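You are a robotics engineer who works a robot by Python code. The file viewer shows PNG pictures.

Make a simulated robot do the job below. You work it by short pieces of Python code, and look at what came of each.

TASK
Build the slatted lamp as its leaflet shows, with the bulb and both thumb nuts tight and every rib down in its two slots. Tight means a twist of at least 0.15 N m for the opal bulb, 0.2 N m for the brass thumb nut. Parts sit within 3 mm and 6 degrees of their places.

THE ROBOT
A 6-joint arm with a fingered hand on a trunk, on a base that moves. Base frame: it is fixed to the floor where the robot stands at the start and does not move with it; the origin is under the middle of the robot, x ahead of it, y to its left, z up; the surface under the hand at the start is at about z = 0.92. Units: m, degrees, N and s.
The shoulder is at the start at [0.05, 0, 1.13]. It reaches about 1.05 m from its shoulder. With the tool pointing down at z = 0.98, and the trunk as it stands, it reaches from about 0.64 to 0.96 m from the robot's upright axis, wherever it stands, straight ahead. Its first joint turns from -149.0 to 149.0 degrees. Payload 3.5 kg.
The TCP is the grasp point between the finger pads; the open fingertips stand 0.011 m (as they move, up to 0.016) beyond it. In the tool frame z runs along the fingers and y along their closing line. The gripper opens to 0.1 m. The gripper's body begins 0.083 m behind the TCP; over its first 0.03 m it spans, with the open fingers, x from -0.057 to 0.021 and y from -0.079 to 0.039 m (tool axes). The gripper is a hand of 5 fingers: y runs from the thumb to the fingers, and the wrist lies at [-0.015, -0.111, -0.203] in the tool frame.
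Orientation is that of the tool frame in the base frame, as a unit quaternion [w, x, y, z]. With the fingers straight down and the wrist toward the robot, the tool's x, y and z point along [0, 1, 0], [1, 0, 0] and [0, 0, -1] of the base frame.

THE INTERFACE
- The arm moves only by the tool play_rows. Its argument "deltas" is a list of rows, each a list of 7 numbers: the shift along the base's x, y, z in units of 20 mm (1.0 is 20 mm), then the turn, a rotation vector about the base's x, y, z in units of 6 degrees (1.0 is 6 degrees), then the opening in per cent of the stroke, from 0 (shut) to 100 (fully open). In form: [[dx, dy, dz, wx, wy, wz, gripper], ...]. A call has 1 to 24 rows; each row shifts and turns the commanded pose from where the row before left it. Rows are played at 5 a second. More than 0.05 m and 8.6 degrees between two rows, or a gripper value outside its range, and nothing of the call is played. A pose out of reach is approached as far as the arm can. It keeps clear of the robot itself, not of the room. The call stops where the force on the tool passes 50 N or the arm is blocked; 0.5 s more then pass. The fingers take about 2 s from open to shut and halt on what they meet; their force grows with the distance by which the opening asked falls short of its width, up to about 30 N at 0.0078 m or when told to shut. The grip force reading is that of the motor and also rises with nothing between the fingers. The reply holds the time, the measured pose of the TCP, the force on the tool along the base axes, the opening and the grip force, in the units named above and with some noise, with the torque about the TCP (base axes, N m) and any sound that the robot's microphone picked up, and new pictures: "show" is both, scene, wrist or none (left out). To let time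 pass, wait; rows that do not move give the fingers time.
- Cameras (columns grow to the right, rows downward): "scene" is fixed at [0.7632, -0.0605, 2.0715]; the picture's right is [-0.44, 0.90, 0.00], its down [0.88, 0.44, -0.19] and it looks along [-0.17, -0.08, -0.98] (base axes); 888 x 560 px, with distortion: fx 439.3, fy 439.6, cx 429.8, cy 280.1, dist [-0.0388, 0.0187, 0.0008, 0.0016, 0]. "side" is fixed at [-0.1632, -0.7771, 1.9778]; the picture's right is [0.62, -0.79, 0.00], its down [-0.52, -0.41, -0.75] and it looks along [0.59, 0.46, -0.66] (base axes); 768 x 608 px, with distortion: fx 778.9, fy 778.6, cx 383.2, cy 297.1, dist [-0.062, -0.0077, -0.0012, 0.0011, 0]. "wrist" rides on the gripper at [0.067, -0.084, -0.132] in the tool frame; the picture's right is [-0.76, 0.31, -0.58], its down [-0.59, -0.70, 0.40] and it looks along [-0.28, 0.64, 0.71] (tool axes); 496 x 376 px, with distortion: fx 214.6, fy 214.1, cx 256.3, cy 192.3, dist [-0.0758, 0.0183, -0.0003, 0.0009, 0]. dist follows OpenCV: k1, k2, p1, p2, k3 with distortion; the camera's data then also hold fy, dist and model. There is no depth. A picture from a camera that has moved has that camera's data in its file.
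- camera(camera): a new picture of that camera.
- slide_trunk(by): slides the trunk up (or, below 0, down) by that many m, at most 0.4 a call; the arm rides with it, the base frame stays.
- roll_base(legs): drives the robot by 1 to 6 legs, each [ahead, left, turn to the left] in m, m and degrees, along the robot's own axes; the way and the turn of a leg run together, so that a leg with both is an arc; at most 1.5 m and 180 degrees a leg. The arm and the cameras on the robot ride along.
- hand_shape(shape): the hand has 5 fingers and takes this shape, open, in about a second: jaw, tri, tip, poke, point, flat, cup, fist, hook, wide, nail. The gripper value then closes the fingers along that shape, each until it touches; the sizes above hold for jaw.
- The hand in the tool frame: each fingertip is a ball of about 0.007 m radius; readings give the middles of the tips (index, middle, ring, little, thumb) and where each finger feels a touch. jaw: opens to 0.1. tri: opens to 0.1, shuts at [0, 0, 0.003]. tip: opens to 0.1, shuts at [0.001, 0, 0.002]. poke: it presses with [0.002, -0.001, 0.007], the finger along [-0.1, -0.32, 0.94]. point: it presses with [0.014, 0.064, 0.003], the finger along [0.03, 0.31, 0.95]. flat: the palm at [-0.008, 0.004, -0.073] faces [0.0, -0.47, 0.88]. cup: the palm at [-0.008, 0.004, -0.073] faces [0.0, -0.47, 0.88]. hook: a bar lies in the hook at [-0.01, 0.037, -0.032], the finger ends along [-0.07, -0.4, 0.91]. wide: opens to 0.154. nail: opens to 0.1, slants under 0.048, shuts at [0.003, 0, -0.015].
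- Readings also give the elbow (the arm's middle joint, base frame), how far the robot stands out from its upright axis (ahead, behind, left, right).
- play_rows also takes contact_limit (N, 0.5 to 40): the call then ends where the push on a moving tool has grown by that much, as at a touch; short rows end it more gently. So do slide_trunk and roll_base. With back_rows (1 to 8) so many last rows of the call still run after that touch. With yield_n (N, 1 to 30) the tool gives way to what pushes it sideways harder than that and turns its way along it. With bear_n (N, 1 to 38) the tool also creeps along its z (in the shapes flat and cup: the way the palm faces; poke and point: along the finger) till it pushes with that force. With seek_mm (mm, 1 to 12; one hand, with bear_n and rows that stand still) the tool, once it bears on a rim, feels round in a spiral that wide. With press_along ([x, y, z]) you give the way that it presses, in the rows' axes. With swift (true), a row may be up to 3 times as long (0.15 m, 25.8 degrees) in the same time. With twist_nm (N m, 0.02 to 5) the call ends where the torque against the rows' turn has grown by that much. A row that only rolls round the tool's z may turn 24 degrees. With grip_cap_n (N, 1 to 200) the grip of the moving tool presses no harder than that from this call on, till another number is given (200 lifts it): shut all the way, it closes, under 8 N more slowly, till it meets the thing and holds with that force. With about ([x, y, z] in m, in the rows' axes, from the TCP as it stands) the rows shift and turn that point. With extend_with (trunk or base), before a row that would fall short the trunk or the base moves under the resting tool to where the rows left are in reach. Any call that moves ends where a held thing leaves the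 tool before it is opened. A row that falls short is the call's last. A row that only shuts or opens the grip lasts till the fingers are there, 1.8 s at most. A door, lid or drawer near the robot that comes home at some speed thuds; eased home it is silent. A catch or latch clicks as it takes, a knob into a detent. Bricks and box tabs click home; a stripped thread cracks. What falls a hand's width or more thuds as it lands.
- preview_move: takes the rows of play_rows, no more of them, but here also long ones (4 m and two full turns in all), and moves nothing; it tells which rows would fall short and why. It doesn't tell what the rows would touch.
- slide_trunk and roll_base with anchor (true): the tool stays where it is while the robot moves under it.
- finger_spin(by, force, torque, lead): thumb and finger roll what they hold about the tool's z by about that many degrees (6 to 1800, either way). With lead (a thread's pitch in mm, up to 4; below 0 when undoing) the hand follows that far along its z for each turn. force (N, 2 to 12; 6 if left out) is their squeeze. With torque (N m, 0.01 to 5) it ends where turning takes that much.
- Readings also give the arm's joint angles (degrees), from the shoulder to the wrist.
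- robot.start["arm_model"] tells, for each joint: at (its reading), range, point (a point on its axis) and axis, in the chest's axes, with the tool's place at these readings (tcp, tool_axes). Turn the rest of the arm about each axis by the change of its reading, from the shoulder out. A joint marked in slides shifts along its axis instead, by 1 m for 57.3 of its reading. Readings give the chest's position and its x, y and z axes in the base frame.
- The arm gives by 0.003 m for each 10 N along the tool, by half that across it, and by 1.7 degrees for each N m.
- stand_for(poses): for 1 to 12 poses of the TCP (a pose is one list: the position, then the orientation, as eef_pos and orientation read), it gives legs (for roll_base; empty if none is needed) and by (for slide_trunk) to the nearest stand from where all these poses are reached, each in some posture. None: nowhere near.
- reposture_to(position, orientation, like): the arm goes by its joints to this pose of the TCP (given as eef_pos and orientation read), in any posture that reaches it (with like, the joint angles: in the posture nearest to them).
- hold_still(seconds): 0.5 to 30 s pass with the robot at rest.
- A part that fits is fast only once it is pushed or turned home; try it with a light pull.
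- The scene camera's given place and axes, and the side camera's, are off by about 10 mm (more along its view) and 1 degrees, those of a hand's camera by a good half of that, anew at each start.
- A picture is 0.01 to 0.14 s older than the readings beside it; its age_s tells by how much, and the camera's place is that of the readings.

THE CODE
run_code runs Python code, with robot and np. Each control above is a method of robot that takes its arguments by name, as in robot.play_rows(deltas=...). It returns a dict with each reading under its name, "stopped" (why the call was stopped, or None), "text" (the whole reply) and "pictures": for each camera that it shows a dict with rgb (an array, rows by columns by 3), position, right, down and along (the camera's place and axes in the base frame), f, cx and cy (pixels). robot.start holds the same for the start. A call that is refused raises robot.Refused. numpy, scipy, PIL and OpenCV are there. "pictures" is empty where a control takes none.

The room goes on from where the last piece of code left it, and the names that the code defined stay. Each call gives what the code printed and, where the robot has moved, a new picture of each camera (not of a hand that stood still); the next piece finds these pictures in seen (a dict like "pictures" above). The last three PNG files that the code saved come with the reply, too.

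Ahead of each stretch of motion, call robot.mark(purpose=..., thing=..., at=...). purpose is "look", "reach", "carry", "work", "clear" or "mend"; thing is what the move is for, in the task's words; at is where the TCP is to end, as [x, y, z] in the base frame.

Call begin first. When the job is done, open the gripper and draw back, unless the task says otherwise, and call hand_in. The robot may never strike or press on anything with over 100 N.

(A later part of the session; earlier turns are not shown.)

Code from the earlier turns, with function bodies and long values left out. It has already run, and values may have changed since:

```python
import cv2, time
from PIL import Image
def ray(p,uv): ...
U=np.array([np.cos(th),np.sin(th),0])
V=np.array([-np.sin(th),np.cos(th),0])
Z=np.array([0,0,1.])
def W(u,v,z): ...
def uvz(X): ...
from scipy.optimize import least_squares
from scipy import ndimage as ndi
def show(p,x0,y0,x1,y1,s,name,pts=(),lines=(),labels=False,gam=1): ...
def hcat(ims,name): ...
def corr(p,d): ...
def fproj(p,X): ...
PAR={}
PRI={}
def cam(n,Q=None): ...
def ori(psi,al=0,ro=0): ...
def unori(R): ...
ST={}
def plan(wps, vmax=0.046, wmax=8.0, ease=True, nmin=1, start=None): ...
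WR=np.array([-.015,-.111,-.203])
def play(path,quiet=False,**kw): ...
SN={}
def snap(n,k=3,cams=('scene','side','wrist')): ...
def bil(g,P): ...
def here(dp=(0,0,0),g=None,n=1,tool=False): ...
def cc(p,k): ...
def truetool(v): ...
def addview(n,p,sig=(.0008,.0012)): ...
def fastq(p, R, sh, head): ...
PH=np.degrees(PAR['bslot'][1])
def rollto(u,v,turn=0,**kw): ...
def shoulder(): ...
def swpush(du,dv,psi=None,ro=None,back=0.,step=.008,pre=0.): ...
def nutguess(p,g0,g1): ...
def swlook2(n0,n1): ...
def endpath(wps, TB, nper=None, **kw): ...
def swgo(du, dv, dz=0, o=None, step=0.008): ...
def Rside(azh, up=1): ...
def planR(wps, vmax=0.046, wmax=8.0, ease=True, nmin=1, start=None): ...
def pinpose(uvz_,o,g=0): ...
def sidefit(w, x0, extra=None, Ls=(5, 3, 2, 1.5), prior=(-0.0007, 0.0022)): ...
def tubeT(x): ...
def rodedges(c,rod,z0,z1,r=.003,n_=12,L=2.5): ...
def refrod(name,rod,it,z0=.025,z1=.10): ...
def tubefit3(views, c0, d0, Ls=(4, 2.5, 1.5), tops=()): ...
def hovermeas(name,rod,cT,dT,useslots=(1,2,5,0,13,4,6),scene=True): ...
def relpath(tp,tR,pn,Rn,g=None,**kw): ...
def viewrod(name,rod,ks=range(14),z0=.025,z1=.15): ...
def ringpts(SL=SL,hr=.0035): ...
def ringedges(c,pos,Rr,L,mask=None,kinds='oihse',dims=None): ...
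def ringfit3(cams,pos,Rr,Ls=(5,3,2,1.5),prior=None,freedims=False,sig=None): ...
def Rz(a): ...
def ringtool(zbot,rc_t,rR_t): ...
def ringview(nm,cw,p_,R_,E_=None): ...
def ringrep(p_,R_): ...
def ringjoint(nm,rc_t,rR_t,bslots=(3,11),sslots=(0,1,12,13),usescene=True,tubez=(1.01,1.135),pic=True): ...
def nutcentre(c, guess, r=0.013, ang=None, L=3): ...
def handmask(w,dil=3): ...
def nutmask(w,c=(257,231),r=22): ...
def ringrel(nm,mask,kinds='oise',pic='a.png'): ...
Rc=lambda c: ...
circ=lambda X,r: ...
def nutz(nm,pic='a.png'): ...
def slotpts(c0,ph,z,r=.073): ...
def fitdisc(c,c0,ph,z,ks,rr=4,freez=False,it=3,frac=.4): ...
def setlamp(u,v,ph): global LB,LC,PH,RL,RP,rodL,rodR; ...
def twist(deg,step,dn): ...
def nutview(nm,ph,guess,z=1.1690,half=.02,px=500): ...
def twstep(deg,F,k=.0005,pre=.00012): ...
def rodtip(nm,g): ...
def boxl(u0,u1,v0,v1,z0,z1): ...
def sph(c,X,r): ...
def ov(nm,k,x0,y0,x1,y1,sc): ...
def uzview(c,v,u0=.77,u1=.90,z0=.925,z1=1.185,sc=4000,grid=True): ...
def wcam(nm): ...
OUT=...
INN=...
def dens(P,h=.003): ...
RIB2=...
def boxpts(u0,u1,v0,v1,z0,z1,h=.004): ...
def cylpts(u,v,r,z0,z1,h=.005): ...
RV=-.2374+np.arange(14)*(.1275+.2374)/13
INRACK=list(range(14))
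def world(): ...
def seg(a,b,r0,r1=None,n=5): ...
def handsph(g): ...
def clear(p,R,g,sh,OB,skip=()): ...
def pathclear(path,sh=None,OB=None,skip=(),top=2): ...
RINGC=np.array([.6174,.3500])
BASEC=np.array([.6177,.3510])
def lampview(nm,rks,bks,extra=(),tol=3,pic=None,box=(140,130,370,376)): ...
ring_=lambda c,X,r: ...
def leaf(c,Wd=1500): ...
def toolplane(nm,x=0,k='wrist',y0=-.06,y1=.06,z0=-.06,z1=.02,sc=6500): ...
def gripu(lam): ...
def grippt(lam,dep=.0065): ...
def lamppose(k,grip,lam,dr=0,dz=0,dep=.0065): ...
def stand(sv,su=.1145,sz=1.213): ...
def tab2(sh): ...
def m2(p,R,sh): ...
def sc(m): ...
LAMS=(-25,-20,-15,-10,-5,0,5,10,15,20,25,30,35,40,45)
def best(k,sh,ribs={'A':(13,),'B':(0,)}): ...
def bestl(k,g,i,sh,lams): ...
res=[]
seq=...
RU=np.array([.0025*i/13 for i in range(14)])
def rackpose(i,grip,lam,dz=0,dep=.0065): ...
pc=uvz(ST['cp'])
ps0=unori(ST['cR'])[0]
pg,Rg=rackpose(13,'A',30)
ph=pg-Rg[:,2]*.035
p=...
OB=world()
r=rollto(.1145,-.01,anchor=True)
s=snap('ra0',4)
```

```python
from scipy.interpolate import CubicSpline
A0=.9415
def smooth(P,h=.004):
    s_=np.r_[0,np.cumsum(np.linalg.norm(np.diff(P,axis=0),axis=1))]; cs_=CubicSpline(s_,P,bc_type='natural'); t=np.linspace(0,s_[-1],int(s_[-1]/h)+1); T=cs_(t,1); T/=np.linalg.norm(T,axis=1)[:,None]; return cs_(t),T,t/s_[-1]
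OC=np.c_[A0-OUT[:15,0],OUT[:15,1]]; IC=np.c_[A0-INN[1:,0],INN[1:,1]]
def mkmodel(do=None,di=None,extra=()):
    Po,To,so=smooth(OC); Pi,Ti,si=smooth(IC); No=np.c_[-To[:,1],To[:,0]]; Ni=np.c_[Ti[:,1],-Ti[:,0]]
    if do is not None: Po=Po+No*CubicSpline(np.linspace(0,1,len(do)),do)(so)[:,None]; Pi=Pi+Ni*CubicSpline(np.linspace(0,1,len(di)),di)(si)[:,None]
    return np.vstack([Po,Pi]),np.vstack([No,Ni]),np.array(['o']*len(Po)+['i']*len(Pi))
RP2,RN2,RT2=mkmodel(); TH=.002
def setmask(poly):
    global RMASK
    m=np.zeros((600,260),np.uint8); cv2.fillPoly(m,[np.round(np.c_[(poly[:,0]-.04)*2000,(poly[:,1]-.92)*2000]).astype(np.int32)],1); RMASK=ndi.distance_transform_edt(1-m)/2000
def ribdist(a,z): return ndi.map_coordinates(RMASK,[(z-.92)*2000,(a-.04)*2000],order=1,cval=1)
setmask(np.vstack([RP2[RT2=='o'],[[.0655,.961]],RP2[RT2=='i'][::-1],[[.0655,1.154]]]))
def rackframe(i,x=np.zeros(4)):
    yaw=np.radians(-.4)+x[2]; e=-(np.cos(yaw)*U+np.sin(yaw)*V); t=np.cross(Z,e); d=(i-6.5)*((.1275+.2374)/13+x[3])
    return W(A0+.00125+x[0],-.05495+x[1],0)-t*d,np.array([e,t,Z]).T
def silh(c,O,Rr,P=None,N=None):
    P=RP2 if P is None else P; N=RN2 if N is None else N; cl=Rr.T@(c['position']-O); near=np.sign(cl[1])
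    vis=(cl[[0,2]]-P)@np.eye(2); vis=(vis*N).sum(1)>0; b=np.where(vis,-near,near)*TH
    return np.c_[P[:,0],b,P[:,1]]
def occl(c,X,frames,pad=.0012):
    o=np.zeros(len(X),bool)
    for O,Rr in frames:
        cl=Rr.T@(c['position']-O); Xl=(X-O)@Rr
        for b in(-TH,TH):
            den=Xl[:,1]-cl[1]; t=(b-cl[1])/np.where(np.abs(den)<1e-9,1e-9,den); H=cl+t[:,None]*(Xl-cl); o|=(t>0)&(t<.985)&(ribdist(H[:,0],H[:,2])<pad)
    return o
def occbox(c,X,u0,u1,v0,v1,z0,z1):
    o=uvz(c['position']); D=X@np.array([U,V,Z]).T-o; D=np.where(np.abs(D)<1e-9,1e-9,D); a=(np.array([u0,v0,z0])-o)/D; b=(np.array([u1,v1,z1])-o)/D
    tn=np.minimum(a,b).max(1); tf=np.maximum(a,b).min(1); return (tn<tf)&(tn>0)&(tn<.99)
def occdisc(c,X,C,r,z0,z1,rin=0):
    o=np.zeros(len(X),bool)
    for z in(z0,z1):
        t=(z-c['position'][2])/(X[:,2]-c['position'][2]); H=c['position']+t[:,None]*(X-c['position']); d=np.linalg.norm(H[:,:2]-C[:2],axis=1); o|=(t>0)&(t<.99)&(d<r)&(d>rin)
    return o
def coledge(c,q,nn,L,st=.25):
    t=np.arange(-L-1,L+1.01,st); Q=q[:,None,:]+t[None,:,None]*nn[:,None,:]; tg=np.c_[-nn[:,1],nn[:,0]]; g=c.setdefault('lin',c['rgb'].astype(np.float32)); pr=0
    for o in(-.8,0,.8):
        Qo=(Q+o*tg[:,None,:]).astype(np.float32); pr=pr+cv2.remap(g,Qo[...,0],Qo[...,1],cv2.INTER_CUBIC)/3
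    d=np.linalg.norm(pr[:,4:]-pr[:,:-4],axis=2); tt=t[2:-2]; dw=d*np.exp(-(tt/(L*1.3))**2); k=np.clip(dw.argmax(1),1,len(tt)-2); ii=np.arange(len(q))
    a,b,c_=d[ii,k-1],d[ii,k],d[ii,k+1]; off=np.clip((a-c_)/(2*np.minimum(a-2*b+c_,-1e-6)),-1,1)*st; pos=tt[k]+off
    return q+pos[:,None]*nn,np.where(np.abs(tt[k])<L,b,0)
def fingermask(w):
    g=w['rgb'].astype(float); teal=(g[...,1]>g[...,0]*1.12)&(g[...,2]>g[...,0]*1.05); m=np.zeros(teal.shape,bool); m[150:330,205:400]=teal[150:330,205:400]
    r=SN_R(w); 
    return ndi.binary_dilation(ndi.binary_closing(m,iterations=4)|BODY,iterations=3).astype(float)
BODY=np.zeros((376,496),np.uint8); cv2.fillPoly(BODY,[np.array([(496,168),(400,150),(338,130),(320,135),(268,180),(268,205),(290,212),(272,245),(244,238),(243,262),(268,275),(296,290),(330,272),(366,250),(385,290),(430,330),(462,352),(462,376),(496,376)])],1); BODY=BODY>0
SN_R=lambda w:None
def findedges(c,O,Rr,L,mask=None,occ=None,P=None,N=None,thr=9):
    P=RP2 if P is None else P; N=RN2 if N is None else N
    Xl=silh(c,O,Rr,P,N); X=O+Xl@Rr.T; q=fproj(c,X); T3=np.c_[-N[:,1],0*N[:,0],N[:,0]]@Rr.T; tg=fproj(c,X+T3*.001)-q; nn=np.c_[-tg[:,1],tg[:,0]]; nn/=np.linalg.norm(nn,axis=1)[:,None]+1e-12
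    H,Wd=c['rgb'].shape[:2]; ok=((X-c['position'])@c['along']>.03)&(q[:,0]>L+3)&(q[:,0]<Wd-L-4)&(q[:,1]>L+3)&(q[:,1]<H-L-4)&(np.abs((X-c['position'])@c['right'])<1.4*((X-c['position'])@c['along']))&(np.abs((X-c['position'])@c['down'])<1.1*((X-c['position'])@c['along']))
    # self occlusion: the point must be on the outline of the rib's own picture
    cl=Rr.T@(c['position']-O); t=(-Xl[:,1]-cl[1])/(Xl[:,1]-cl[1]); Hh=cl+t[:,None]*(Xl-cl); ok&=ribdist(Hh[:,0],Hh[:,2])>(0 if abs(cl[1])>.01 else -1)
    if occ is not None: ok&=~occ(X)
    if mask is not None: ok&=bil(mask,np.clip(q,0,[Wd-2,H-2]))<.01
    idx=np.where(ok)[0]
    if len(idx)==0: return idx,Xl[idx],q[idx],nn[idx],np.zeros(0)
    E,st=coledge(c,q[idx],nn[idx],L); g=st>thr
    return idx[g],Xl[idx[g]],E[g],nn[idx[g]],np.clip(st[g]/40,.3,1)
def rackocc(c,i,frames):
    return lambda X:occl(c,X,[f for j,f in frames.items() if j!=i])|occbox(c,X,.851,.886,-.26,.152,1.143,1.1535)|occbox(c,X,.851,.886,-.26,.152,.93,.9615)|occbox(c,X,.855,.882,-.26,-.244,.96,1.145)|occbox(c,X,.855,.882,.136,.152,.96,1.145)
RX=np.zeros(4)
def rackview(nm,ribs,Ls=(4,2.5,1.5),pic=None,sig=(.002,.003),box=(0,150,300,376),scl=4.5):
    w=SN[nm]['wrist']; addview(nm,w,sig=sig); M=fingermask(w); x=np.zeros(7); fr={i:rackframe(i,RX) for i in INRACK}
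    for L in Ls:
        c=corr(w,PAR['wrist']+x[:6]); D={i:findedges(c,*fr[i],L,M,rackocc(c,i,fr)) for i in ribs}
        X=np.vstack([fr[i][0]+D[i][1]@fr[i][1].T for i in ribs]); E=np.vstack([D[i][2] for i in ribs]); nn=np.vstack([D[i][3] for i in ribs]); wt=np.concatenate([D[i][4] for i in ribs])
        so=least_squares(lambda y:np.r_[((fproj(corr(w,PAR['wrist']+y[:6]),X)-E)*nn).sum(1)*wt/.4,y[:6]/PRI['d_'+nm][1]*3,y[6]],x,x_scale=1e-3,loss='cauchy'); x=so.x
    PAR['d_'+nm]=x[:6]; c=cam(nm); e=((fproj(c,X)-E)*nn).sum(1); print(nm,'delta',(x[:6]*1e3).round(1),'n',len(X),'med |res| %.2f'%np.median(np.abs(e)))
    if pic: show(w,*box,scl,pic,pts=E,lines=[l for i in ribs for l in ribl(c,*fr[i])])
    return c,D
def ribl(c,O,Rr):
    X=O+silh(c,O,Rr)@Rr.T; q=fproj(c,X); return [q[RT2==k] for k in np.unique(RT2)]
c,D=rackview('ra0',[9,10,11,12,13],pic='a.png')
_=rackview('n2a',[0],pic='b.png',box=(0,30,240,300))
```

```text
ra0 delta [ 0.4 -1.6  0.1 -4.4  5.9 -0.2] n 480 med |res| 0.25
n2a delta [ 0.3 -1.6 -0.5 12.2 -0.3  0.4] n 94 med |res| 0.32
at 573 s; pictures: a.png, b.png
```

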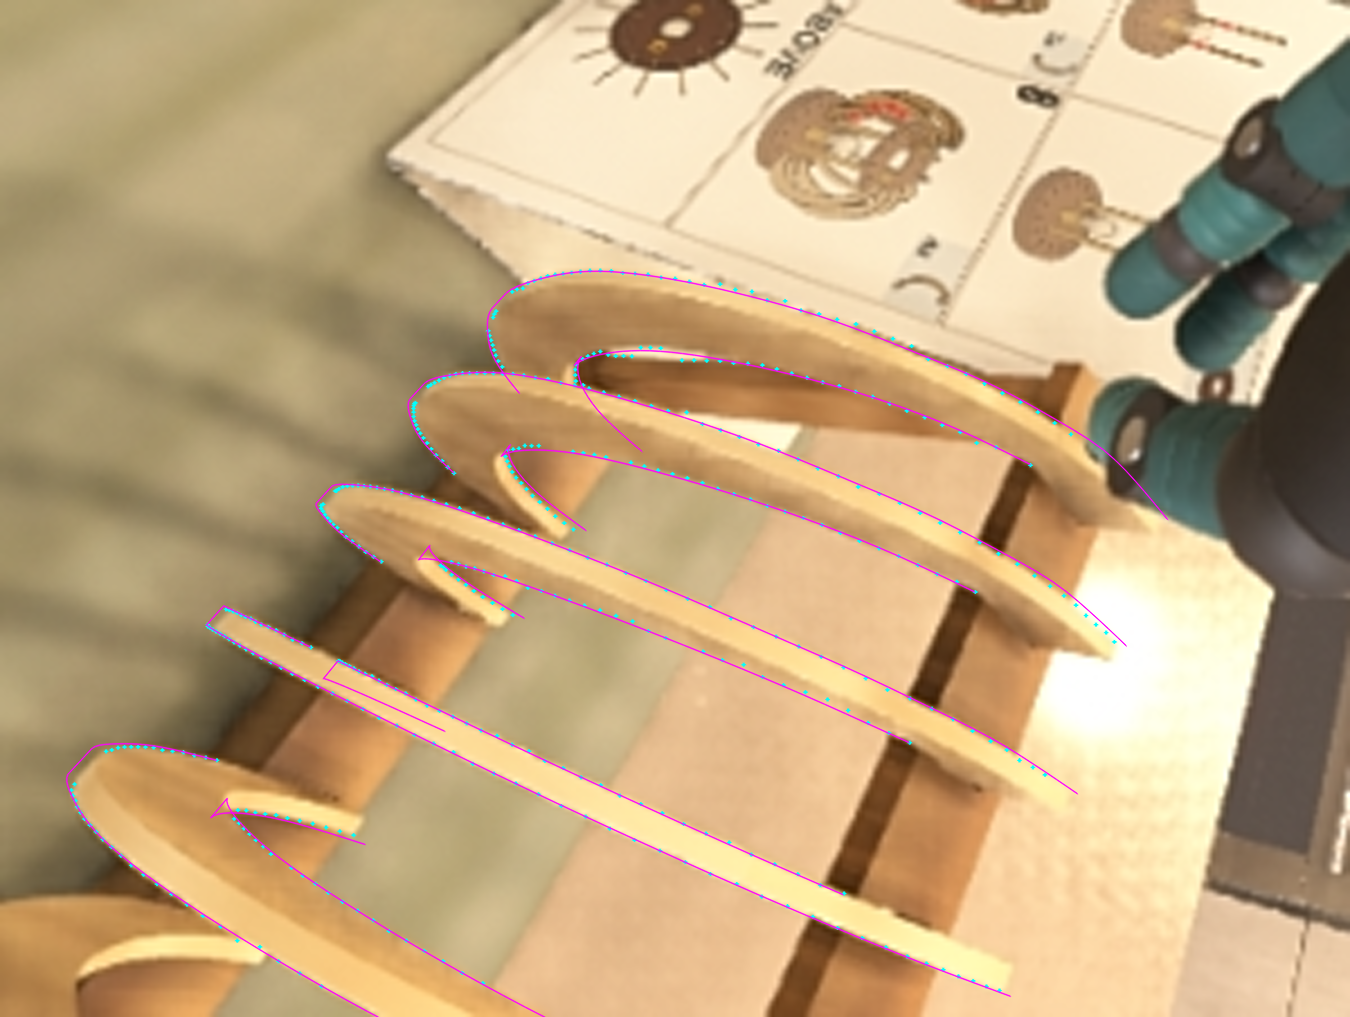

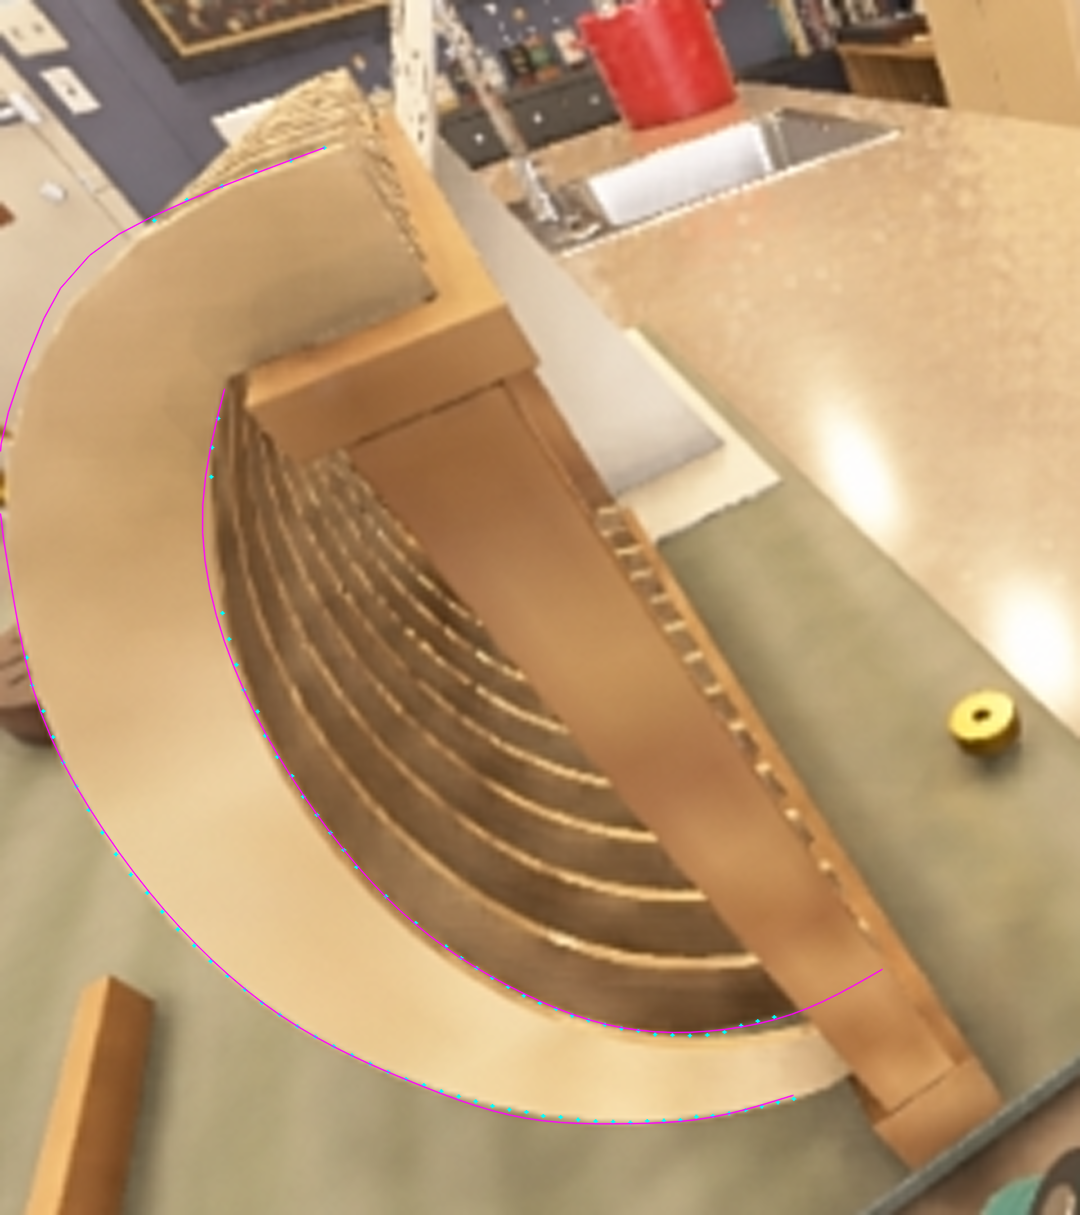

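```python
def shape(y):
    # y: outer ellipse (a0,zc,A,B), inner ellipse (a0,zc,A,B), then spline offsets 8+8
    out=[]
    for j,(a0,zc,A_,B_) in enumerate((y[:4],y[4:8])):
        th_=np.linspace(*(((88,-70),(66,-88))[j]),(74,60)[j]); th_=np.radians(th_); P=np.c_[a0+A_*np.cos(th_),zc+B_*np.sin(th_)]; N=np.c_[B_*np.cos(th_),A_*np.sin(th_)]; N/=np.linalg.norm(N,axis=1)[:,None]
        P=P+N*CubicSpline(np.linspace(0,1,8),y[8+8*j:16+8*j])(np.linspace(0,1,len(P)))[:,None]; out.append((P,N*(1,-1)[j]))
    return np.vstack([out[0][0],out[1][0]]),np.vstack([out[0][1],out[1][1]]),np.array(['o']*74+['i']*60)
def fitell(P,x0):
    return least_squares(lambda y:np.hypot((P[:,0]-y[0])/y[2],(P[:,1]-y[1])/y[3])-1,x0).x
Y=np.r_[fitell(OC-[0,.001],[.07,1.065,.08,.108]),fitell(IC,[.07,1.065,.057,.085]),np.zeros(16)]; print(Y[:8].round(4))
def setshape(Y):
    global RP2,RN2,RT2
    RP2,RN2,RT2=shape(Y); o=RP2[RT2=='o']; i_=RP2[RT2=='i']; setmask(np.vstack([[[.0655,o[0,1]]],o,[[o[-1,0],.961],[.0655,.961],[.0655,i_[-1,1]]],i_[::-1],[[i_[0,0],1.154],[.0655,1.154]]]))
setshape(Y)
VS={'ra0':[8,9,10,11,12,13],'n2a':[0],'t3':[0,1],'rk0':[0,1,2,3],'sw0':[10,11,12,13],'n2b':[1,2,3,4,5],'t6':[0,1,2]}
VS={k:v for k,v in VS.items() if k in SN}; FX={'side':(cc(SN['n2a']['side'],'side'),[0,1,2,3,4,5,6,7,8,9,10,11,12,13]),'scene':(cc(SN['n2a']['scene'],'scene'),list(range(14)))}
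MS={k:fingermask(SN[k]['wrist']) for k in VS}; x=np.r_[Y,RX,np.zeros(6*len(VS))]; n0=28
for L in(5,3,2,1.5):
    setshape(x[:24]); fr={i:rackframe(i,x[24:28]) for i in range(14)}; DD=[]
    for j,(k,ribs) in enumerate(VS.items()):
        c=corr(SN[k]['wrist'],PAR['wrist']+x[n0+6*j:n0+6*j+6])
        for i in ribs: DD.append((j,k,i,findedges(c,*fr[i],L,MS[k],rackocc(c,i,fr))))
    for k,(c,ribs) in FX.items():
        for i in ribs: DD.append((-1,k,i,findedges(c,*fr[i],min(L,1.5),None,rackocc(c,i,fr))))
    DD=[d for d in DD if len(d[3][0])]
    def f(y):
        P,_,_=shape(y[:24]); r=[]; cams={}
        for j,k,i,(idx,Xl,E,nn,wt) in DD:
            if k not in cams: cams[k]=FX[k][0] if j<0 else corr(SN[k]['wrist'],PAR['wrist']+y[n0+6*j:n0+6*j+6])
            O,Rr=rackframe(i,y[24:28]); X=O+np.c_[P[idx,0],Xl[:,1],P[idx,1]]@Rr.T; r.append(((fproj(cams[k],X)-E)*nn).sum(1)*wt/(.4 if j>=0 else .6))
        return np.r_[np.concatenate(r),y[8:24]/.0004,(y[n0:].reshape(-1,6)/([.001]*3+[.002]*3)).ravel()*3,(y[:8]-Y[:8])/.01]
    so=least_squares(f,x,x_scale=1e-3,loss='cauchy',max_nfev=15); x=so.x; print(L,len(so.fun),np.median(np.abs(so.fun)).round(2))
print(x[:8].round(4),(x[8:24]*1e3).round(1),'rack',(x[24:28]*1e3).round(2)); print((x[n0:].reshape(-1,6)*1e3).round(1))
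Y=x[:24].copy(); RX=x[24:28].copy(); setshape(Y)
for j,k in enumerate(VS): addview(k,SN[k]['wrist']); PAR['d_'+k]=x[n0+6*j:n0+6*j+6].copy()
def rv(k,box,scl): c=cam(k); return show(SN[k]['wrist'],*box,scl,None,lines=[l for i in VS[k] for l in ribl(c,*rackframe(i,RX))])
hcat([rv('n2a',(0,30,220,300),4),rv('t3',(60,0,290,220),4.5)],'a.png'); Image.fromarray(rv('ra0',(0,180,290,376),5.5)).save('b.png')
print(np.c_[RP2[:74:4]].round(4).tolist())
```

```text
[0.0689 1.0626 0.0828 0.111  0.0733 1.0693 0.0547 0.0884]
5 4284 0.24
3 4428 0.22
2 4403 0.22
1.5 4375 0.22
[0.0726 1.0651 0.0825 0.1078 0.0696 1.0694 0.0619 0.0941] [-0.   1.4 -0.  -0.1  0.2 -0.  -0.3  0.1  0.1 -1.4 -1.   0.1  0.9  0.  -1.2  0. ] rack [ 4.91 -1.33 -2.4  -0.06]
[[  1.   -0.1   0.1  -0.    2.3   0.2]
 [ -0.1   0.2   0.2  -0.    0.1  -0.1]
 [  0.   -0.6   1.   -0.4  -0.4  -0.2]
 [ -0.1  -1.4  -2.2  -0.1   1.7  -0. ]
 [  7.8   2.7  -7.1 -19.2  -0.2 -18.5]
 [ -1.4  -0.2   0.3   5.3   0.    0.1]
 [ -0.    1.2  -0.1   0.1   0.1   0.1]]
[[0.0755, 1.1728], [0.0881, 1.1722], [0.1005, 1.1682], [0.112, 1.1613], [0.1222, 1.1521], [0.1312, 1.141], [0.1391, 1.1284], [0.1456, 1.1146], [0.1506, 1.0997], [0.1539, 1.0839], [0.1553, 1.0677], [0.1546, 1.0515], [0.1521, 1.0355], [0.1476, 1.0203], [0.1415, 1.0061], [0.1338, 0.9932], [0.1248, 0.982], [0.1147, 0.9726], [0.1037, 0.9652]]
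at 573 s; pictures: a.png, b.png
```

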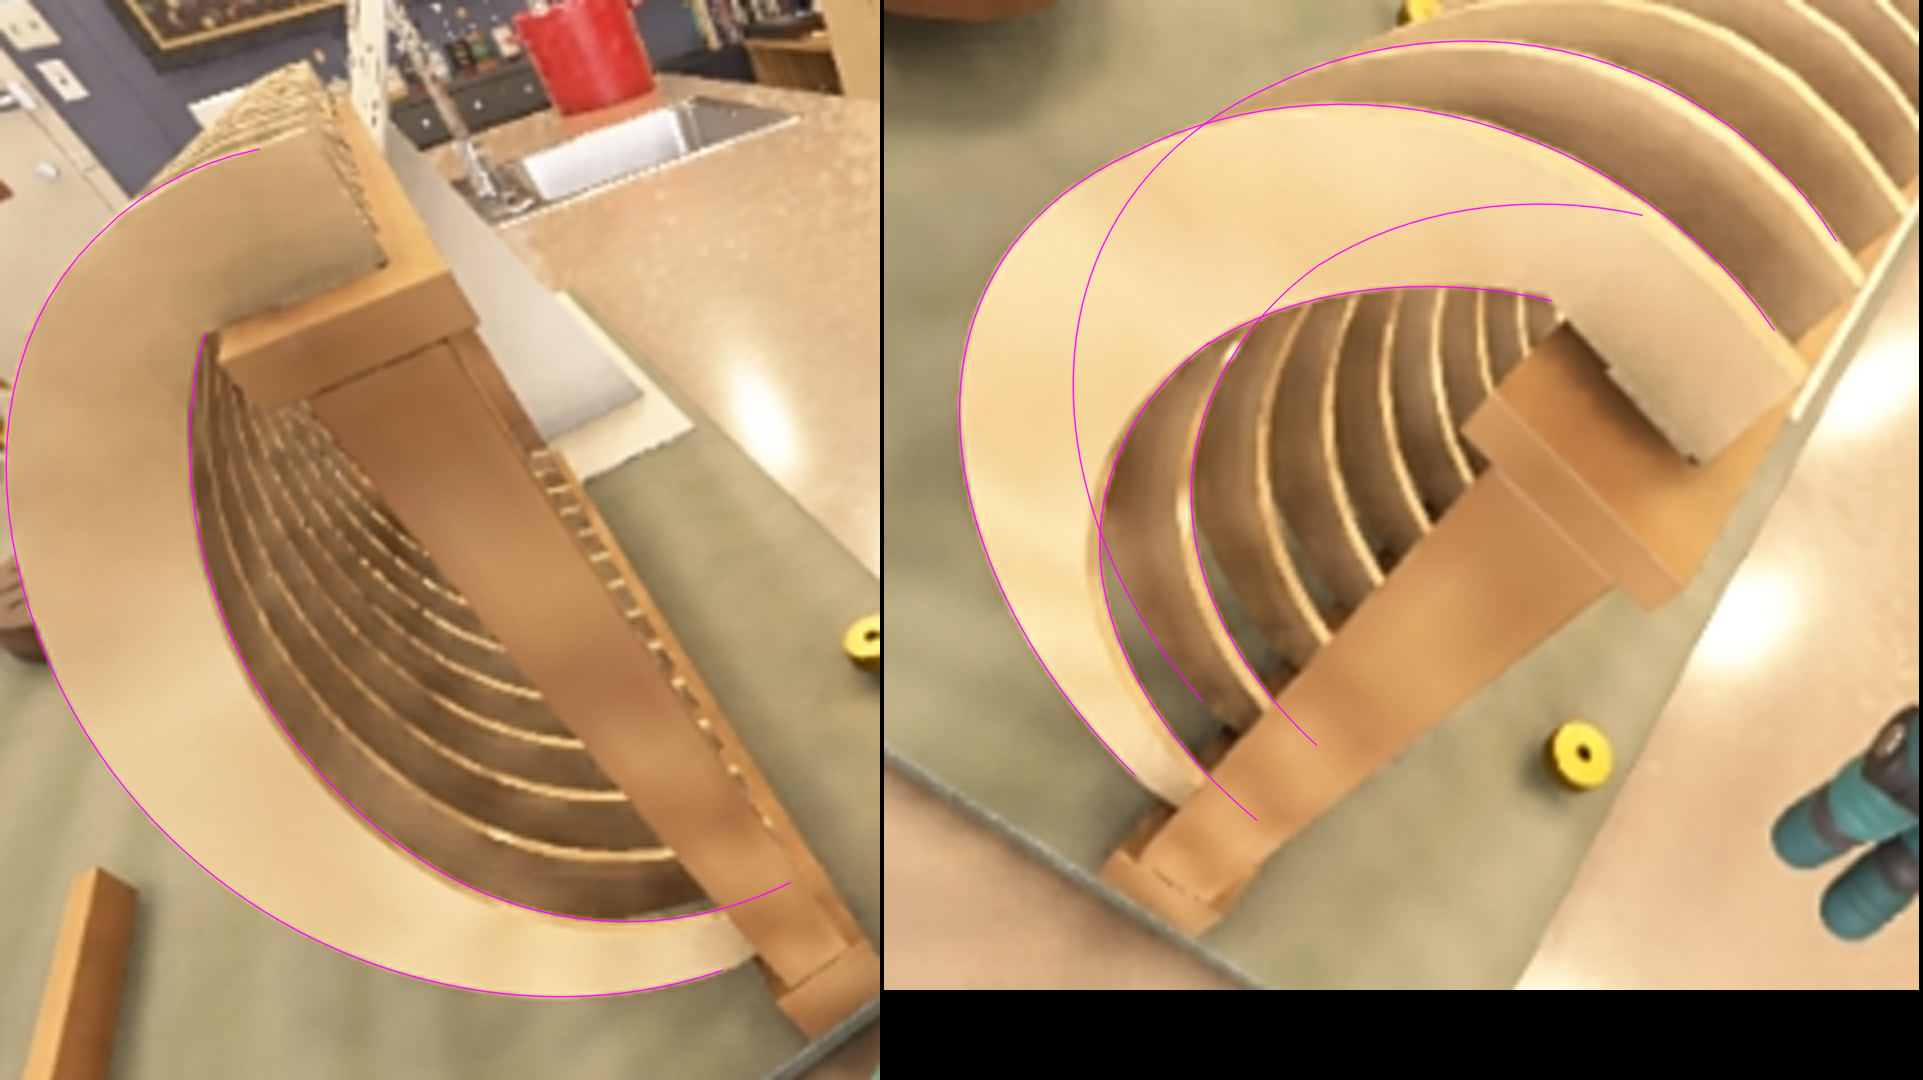

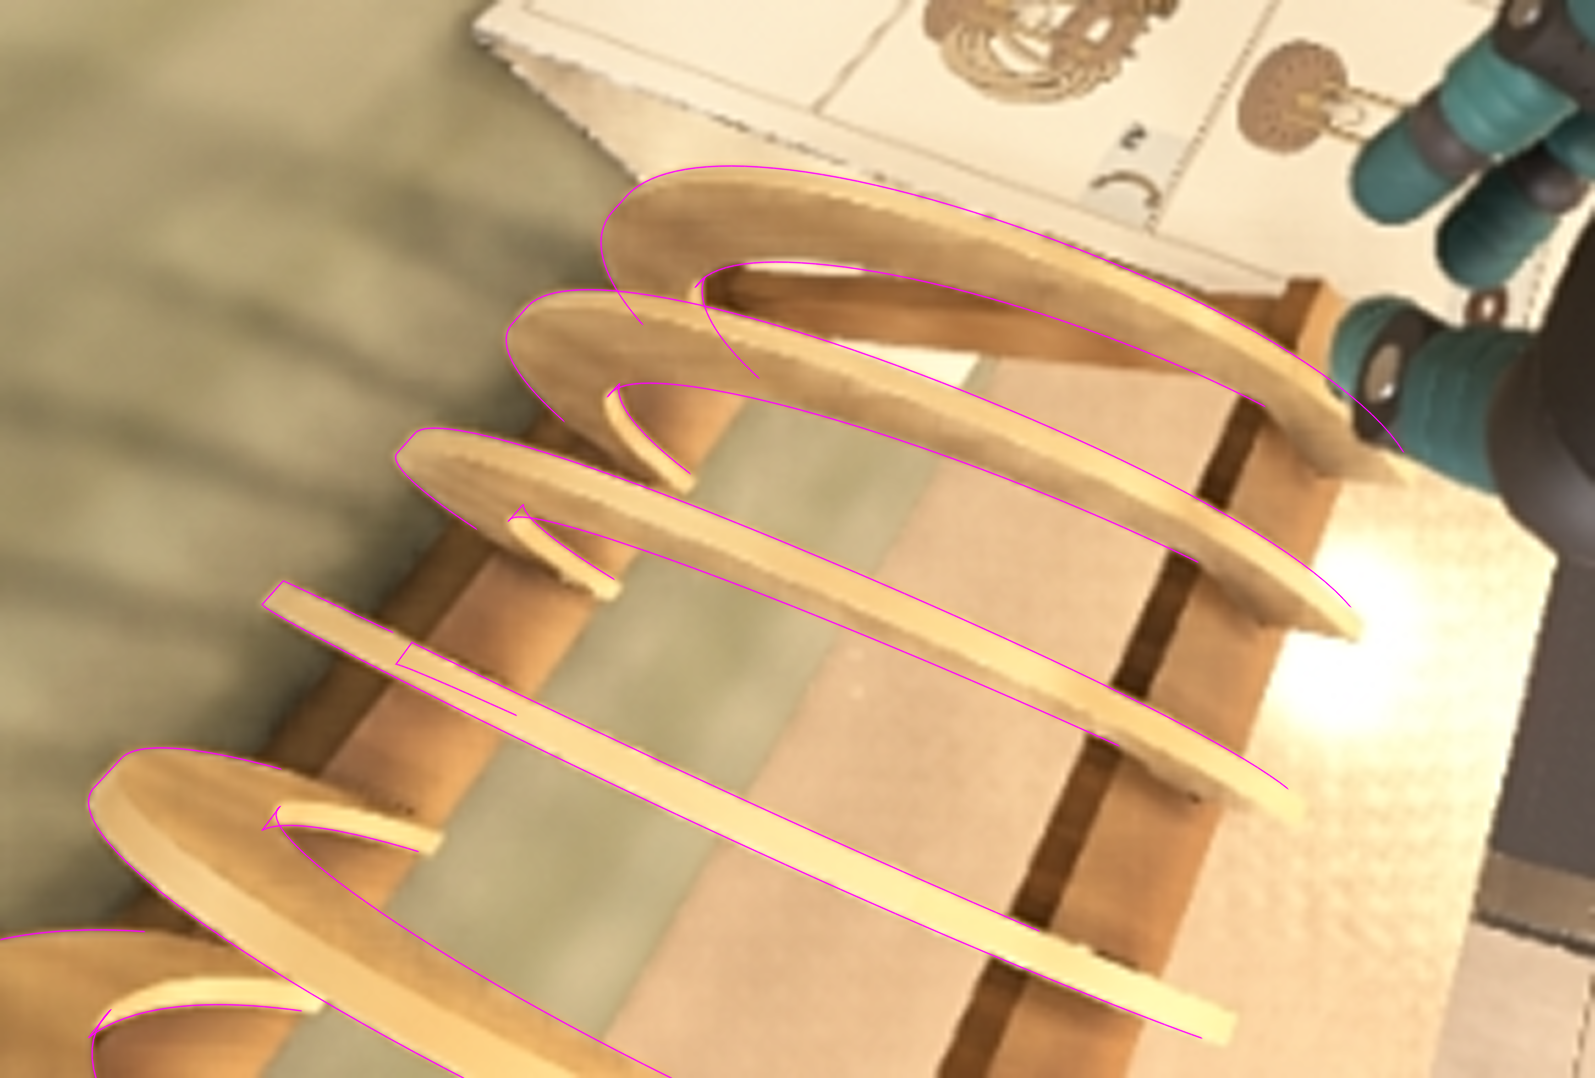

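```python
def onrib(c,q,O,Rr,b):
    v=Rr.T@ray(c,q); o=Rr.T@(c['position']-O); return (o+v*(b-o[1])/v[1])[[0,2]]
def azview(c,O,Rr,b,a0=.05,a1=.12,z0=1.135,z1=1.185,sc=12000):
    aa=np.arange(a1,a0,-1/sc); zz=np.arange(z1,z0,-1/sc); X=O+(aa[None,:,None]*np.array([1,0,0])+np.array([0,b,0])+zz[:,None,None]*np.array([0,0,1]))@Rr.T
    q=fproj(c,X.reshape(-1,3)).reshape(len(zz),len(aa),2).astype(np.float32); im=cv2.remap(c['rgb'],q[...,0],q[...,1],cv2.INTER_CUBIC)
    for a in np.arange(np.ceil(a0*200)/200,a1,.005):
        for z in np.arange(np.ceil(z0*200)/200,z1,.005): cv2.circle(im,(int(round((a1-a)*sc)),int(round((z1-z)*sc))),1+(round(a*200)%2==0 and round(z*200)%2==0),(0,0,255),-1)
    for a in np.arange(np.ceil(a0*100)/100,a1,.01): cv2.putText(im,'%.0f'%(a*1e3),(int((a1-a)*sc)-10,12),0,.45,(0,0,0),1)
    for z in np.arange(np.ceil(z0*100)/100,z1,.01): cv2.putText(im,'%.0f'%(z*1e3),(2,int((z1-z)*sc)+4),0,.45,(0,0,0),1)
    return im
O,Rr=rackframe(0,RX); print(Rr.T@(cam('t3')['position']-O))
hcat([azview(cam('t3'),O,Rr,.002),azview(cam('n2a'),O,Rr,.002)],'a.png')
O,Rr=rackframe(4,RX); c=cam('n2b'); O1,R1=rackframe(2,RX); O2_,R2_=rackframe(1,RX)
hcat([azview(c,O,Rr,.002,z0=.95,z1=1.0),azview(cam('t6'),*rackframe(0,RX),.002,z0=.95,z1=1.0)],'b.png')
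```

```text
[0.0888 0.1072 1.2318]
at 573 s; pictures: a.png, b.png
```

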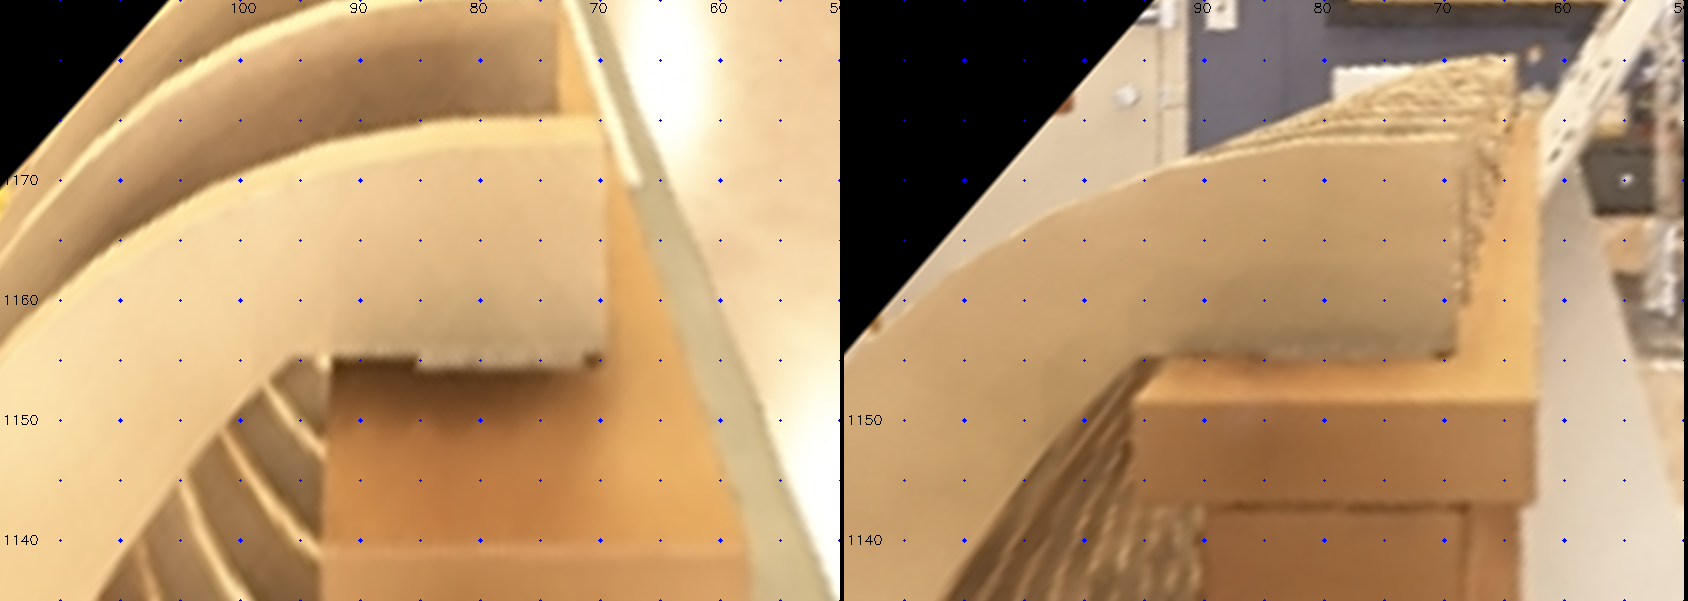

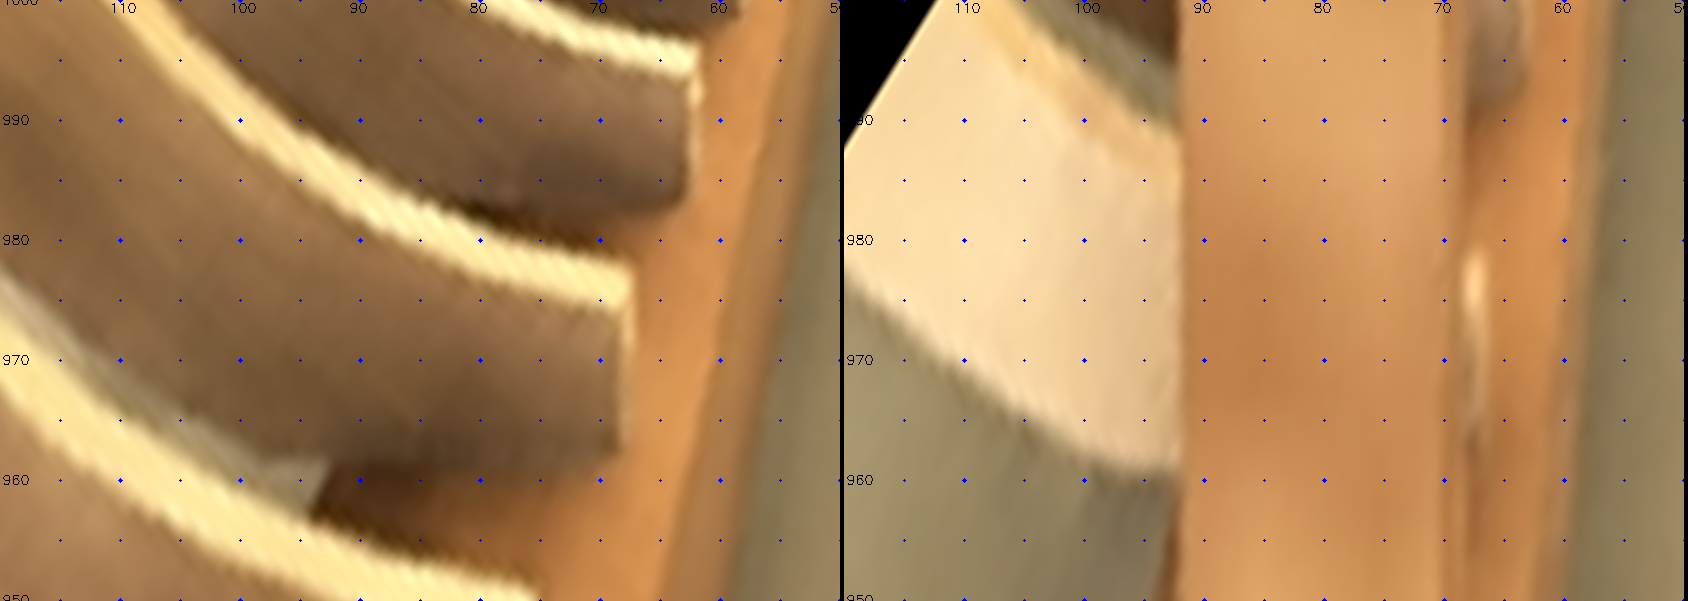

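```python
Y[0]-=.0053; Y[4]-=.0053; RX[0]-=.0053
def setshape(Y):
    global RP2,RN2,RT2,RIB2
    RP2,RN2,RT2=shape(Y); o=RP2[RT2=='o']; i_=RP2[RT2=='i']; poly=np.vstack([[[.064,o[0,1]]],o,[[.088,.9615],[.064,.9615],[.064,i_[-1,1]]],i_[::-1],[[i_[0,0],1.1553],[.064,1.1553]]]); setmask(poly)
    g_=np.array([(a,z) for a in np.arange(.06,.16,.004) for z in np.arange(.95,1.18,.004)]); P=np.vstack([dens(np.vstack([poly,poly[:1]]),.002),g_[ribdist(g_[:,0],g_[:,1])==0]]); RIB2=np.c_[A0-P[:,0],P[:,1]]
setshape(Y)
def grippt(lam,dep=.0065,a=None):
    o=RP2[RT2=='o'][:37]; n=RN2[RT2=='o'][:37]; ang=np.degrees(np.arctan2(n[:,0],n[:,1])); a=a or max(float(np.interp(lam,np.maximum.accumulate(ang),o[:,0])),.080)
    z=np.interp(a,o[:,0],o[:,1]); t=np.radians(np.interp(a,o[:,0],ang)); return np.array([a-dep*np.sin(t),z-dep*np.cos(t)])
def gripR(Rr,grip,lam):
    e,t=Rr[:,0],Rr[:,1]; s_=1 if grip=='B' else -1; y=s_*t; z=-(Z*np.cos(np.radians(lam))+e*np.sin(np.radians(lam))); return np.array([np.cross(y,z),y,z]).T
def lampframe(k,C=None):
    a=np.radians(PH+k*360/14); e=W(np.cos(a),np.sin(a),0); C=(RINGC+BASEC)/2 if C is None else C; return W(*C,0),np.array([e,np.cross(Z,e),Z]).T
def gpose(fr,grip,lam,dr=0,dz=0,**kw):
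    O,Rr=fr; g=grippt(lam,**kw); R=gripR(Rr,grip,lam); return O+Rr@[g[0]+dr,0,g[1]+dz]-R@[0,0,.003],R
def rackpose(i,grip,lam,dz=0,**kw): return gpose(rackframe(i,RX),grip,lam,0,dz,**kw)
def lamppose(k,grip,lam,dr=0,dz=0,**kw): return gpose(lampframe(k),grip,lam,dr,dz,**kw)
RV=np.array([uvz(rackframe(i,RX)[0]+rackframe(i,RX)[1][:,0]*.09)[1] for i in range(14)]); print(RV.round(4),[grippt(l).round(4).tolist() for l in(0,10,20,25,30,40)])
c,D=rackview('ra0',[9,10,11,12,13],Ls=(2.5,1.5),sig=(.0015,.003)); tp,tR=truetool('ra0')
pg,Rg=rackpose(13,'A',30); print('tool',uvz(tp),unori(tR),'target',uvz(pg),unori(Rg),'reading',uvz(ST['p']))
print('offset in target tool axes',(Rg.T@(pg-tp)*1e3).round(2))
O,Rr=rackframe(13,RX); cl=Rr.T@(c['position']-O); print(cl)
```

```text
[-0.2375 -0.2095 -0.1815 -0.1534 -0.1254 -0.0974 -0.0694 -0.0414 -0.0134  0.0146  0.0426  0.0706  0.0986  0.1266] [[0.0787, 1.1663], [0.0787, 1.1663], [0.0877, 1.1642], [0.0929, 1.1621], [0.0981, 1.1593], [0.1082, 1.1515]]
ra0 delta [ 0.9 -0.1  0.1  0.1  2.1  0.3] n 534 med |res| 0.10
tool [0.8262 0.1323 1.1957] [ 89.4151   0.113  -29.3906] target [0.8445 0.1267 1.1619] [ 89.4625   0.     -30.    ] reading [0.8251 0.1319 1.1958]
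offset in target tool axes [ 1.02 -5.48 38.43]
[0.241  0.0814 1.2772]
at 573 s; pictures: none, as the robot has not moved
```

```python
def moveto(tp,tgt,g=None,n=3,still=2,lat=1.,ax=None,**kw):
    # translate so that the true tool place tp goes to tgt; the sideways part is done early
    d=tgt-tp; c0=ST['cp'].copy(); R=ST['cR']; g=ST['g'] if g is None else g; ax=R[:,2] if ax is None else ax; da=ax*(d@ax); dl=d-da
    p=[(c0+da*(i+1)/n+dl*min(1,(i+1)/(n*lat)),R,g) for i in range(n)]; return play(p+[p[-1]]*still,**kw)
ST['cR']=ST['R'].copy(); tgt=pg+Rg[:,1]*.0005
r=moveto(tp,tgt-Rg[:,2]*.016,g=7,n=3,lat=.67); print(r['fingertips'])
s=snap('ra1',3); c,D=rackview('ra1',[9,10,11,12,13],Ls=(4,2.5,1.5),pic='a.png',box=(100,180,320,376),scl=5.5); tp,tR=truetool('ra1'); print('offset in tool axes',(Rg.T@(tgt-tp)*1e3).round(2),unori(tR))
```

```text
t 574.3 uvz [0.834  0.1286 1.1751] ori [ 89.3    0.2  -29.59] F [ 0.3 -0.6  0.9] T [0.01 0.03 0.  ] w 0.0069 gf 0.1 q [18.4, 104.5, 0.0, 7.5, 37.5, -77.3, -98.0]  
  > mean force: [0.18, -0.13, 0.0]
  > joints allow a turn about the tool's z of: [240.0, -90.0]
   err mm [-1.4  1.8 -0.8]
[[0.0087, 0.0103, 0.0028], [-0.009, 0.0095, 0.0041], [-0.0234, -0.0165, -0.0418], [-0.0328, -0.0165, -0.0494], [0.0008, -0.012, 0.0027]]
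ra1 delta [ 0.3  1.4  0.8 -0.7 -0.   0.1] n 529 med |res| 0.11
offset in tool axes [-0.26 -0.06 16.2 ] [ 89.3689   0.121  -29.4027]
at 574 s; pictures: scene, wrist, side, a.png
```

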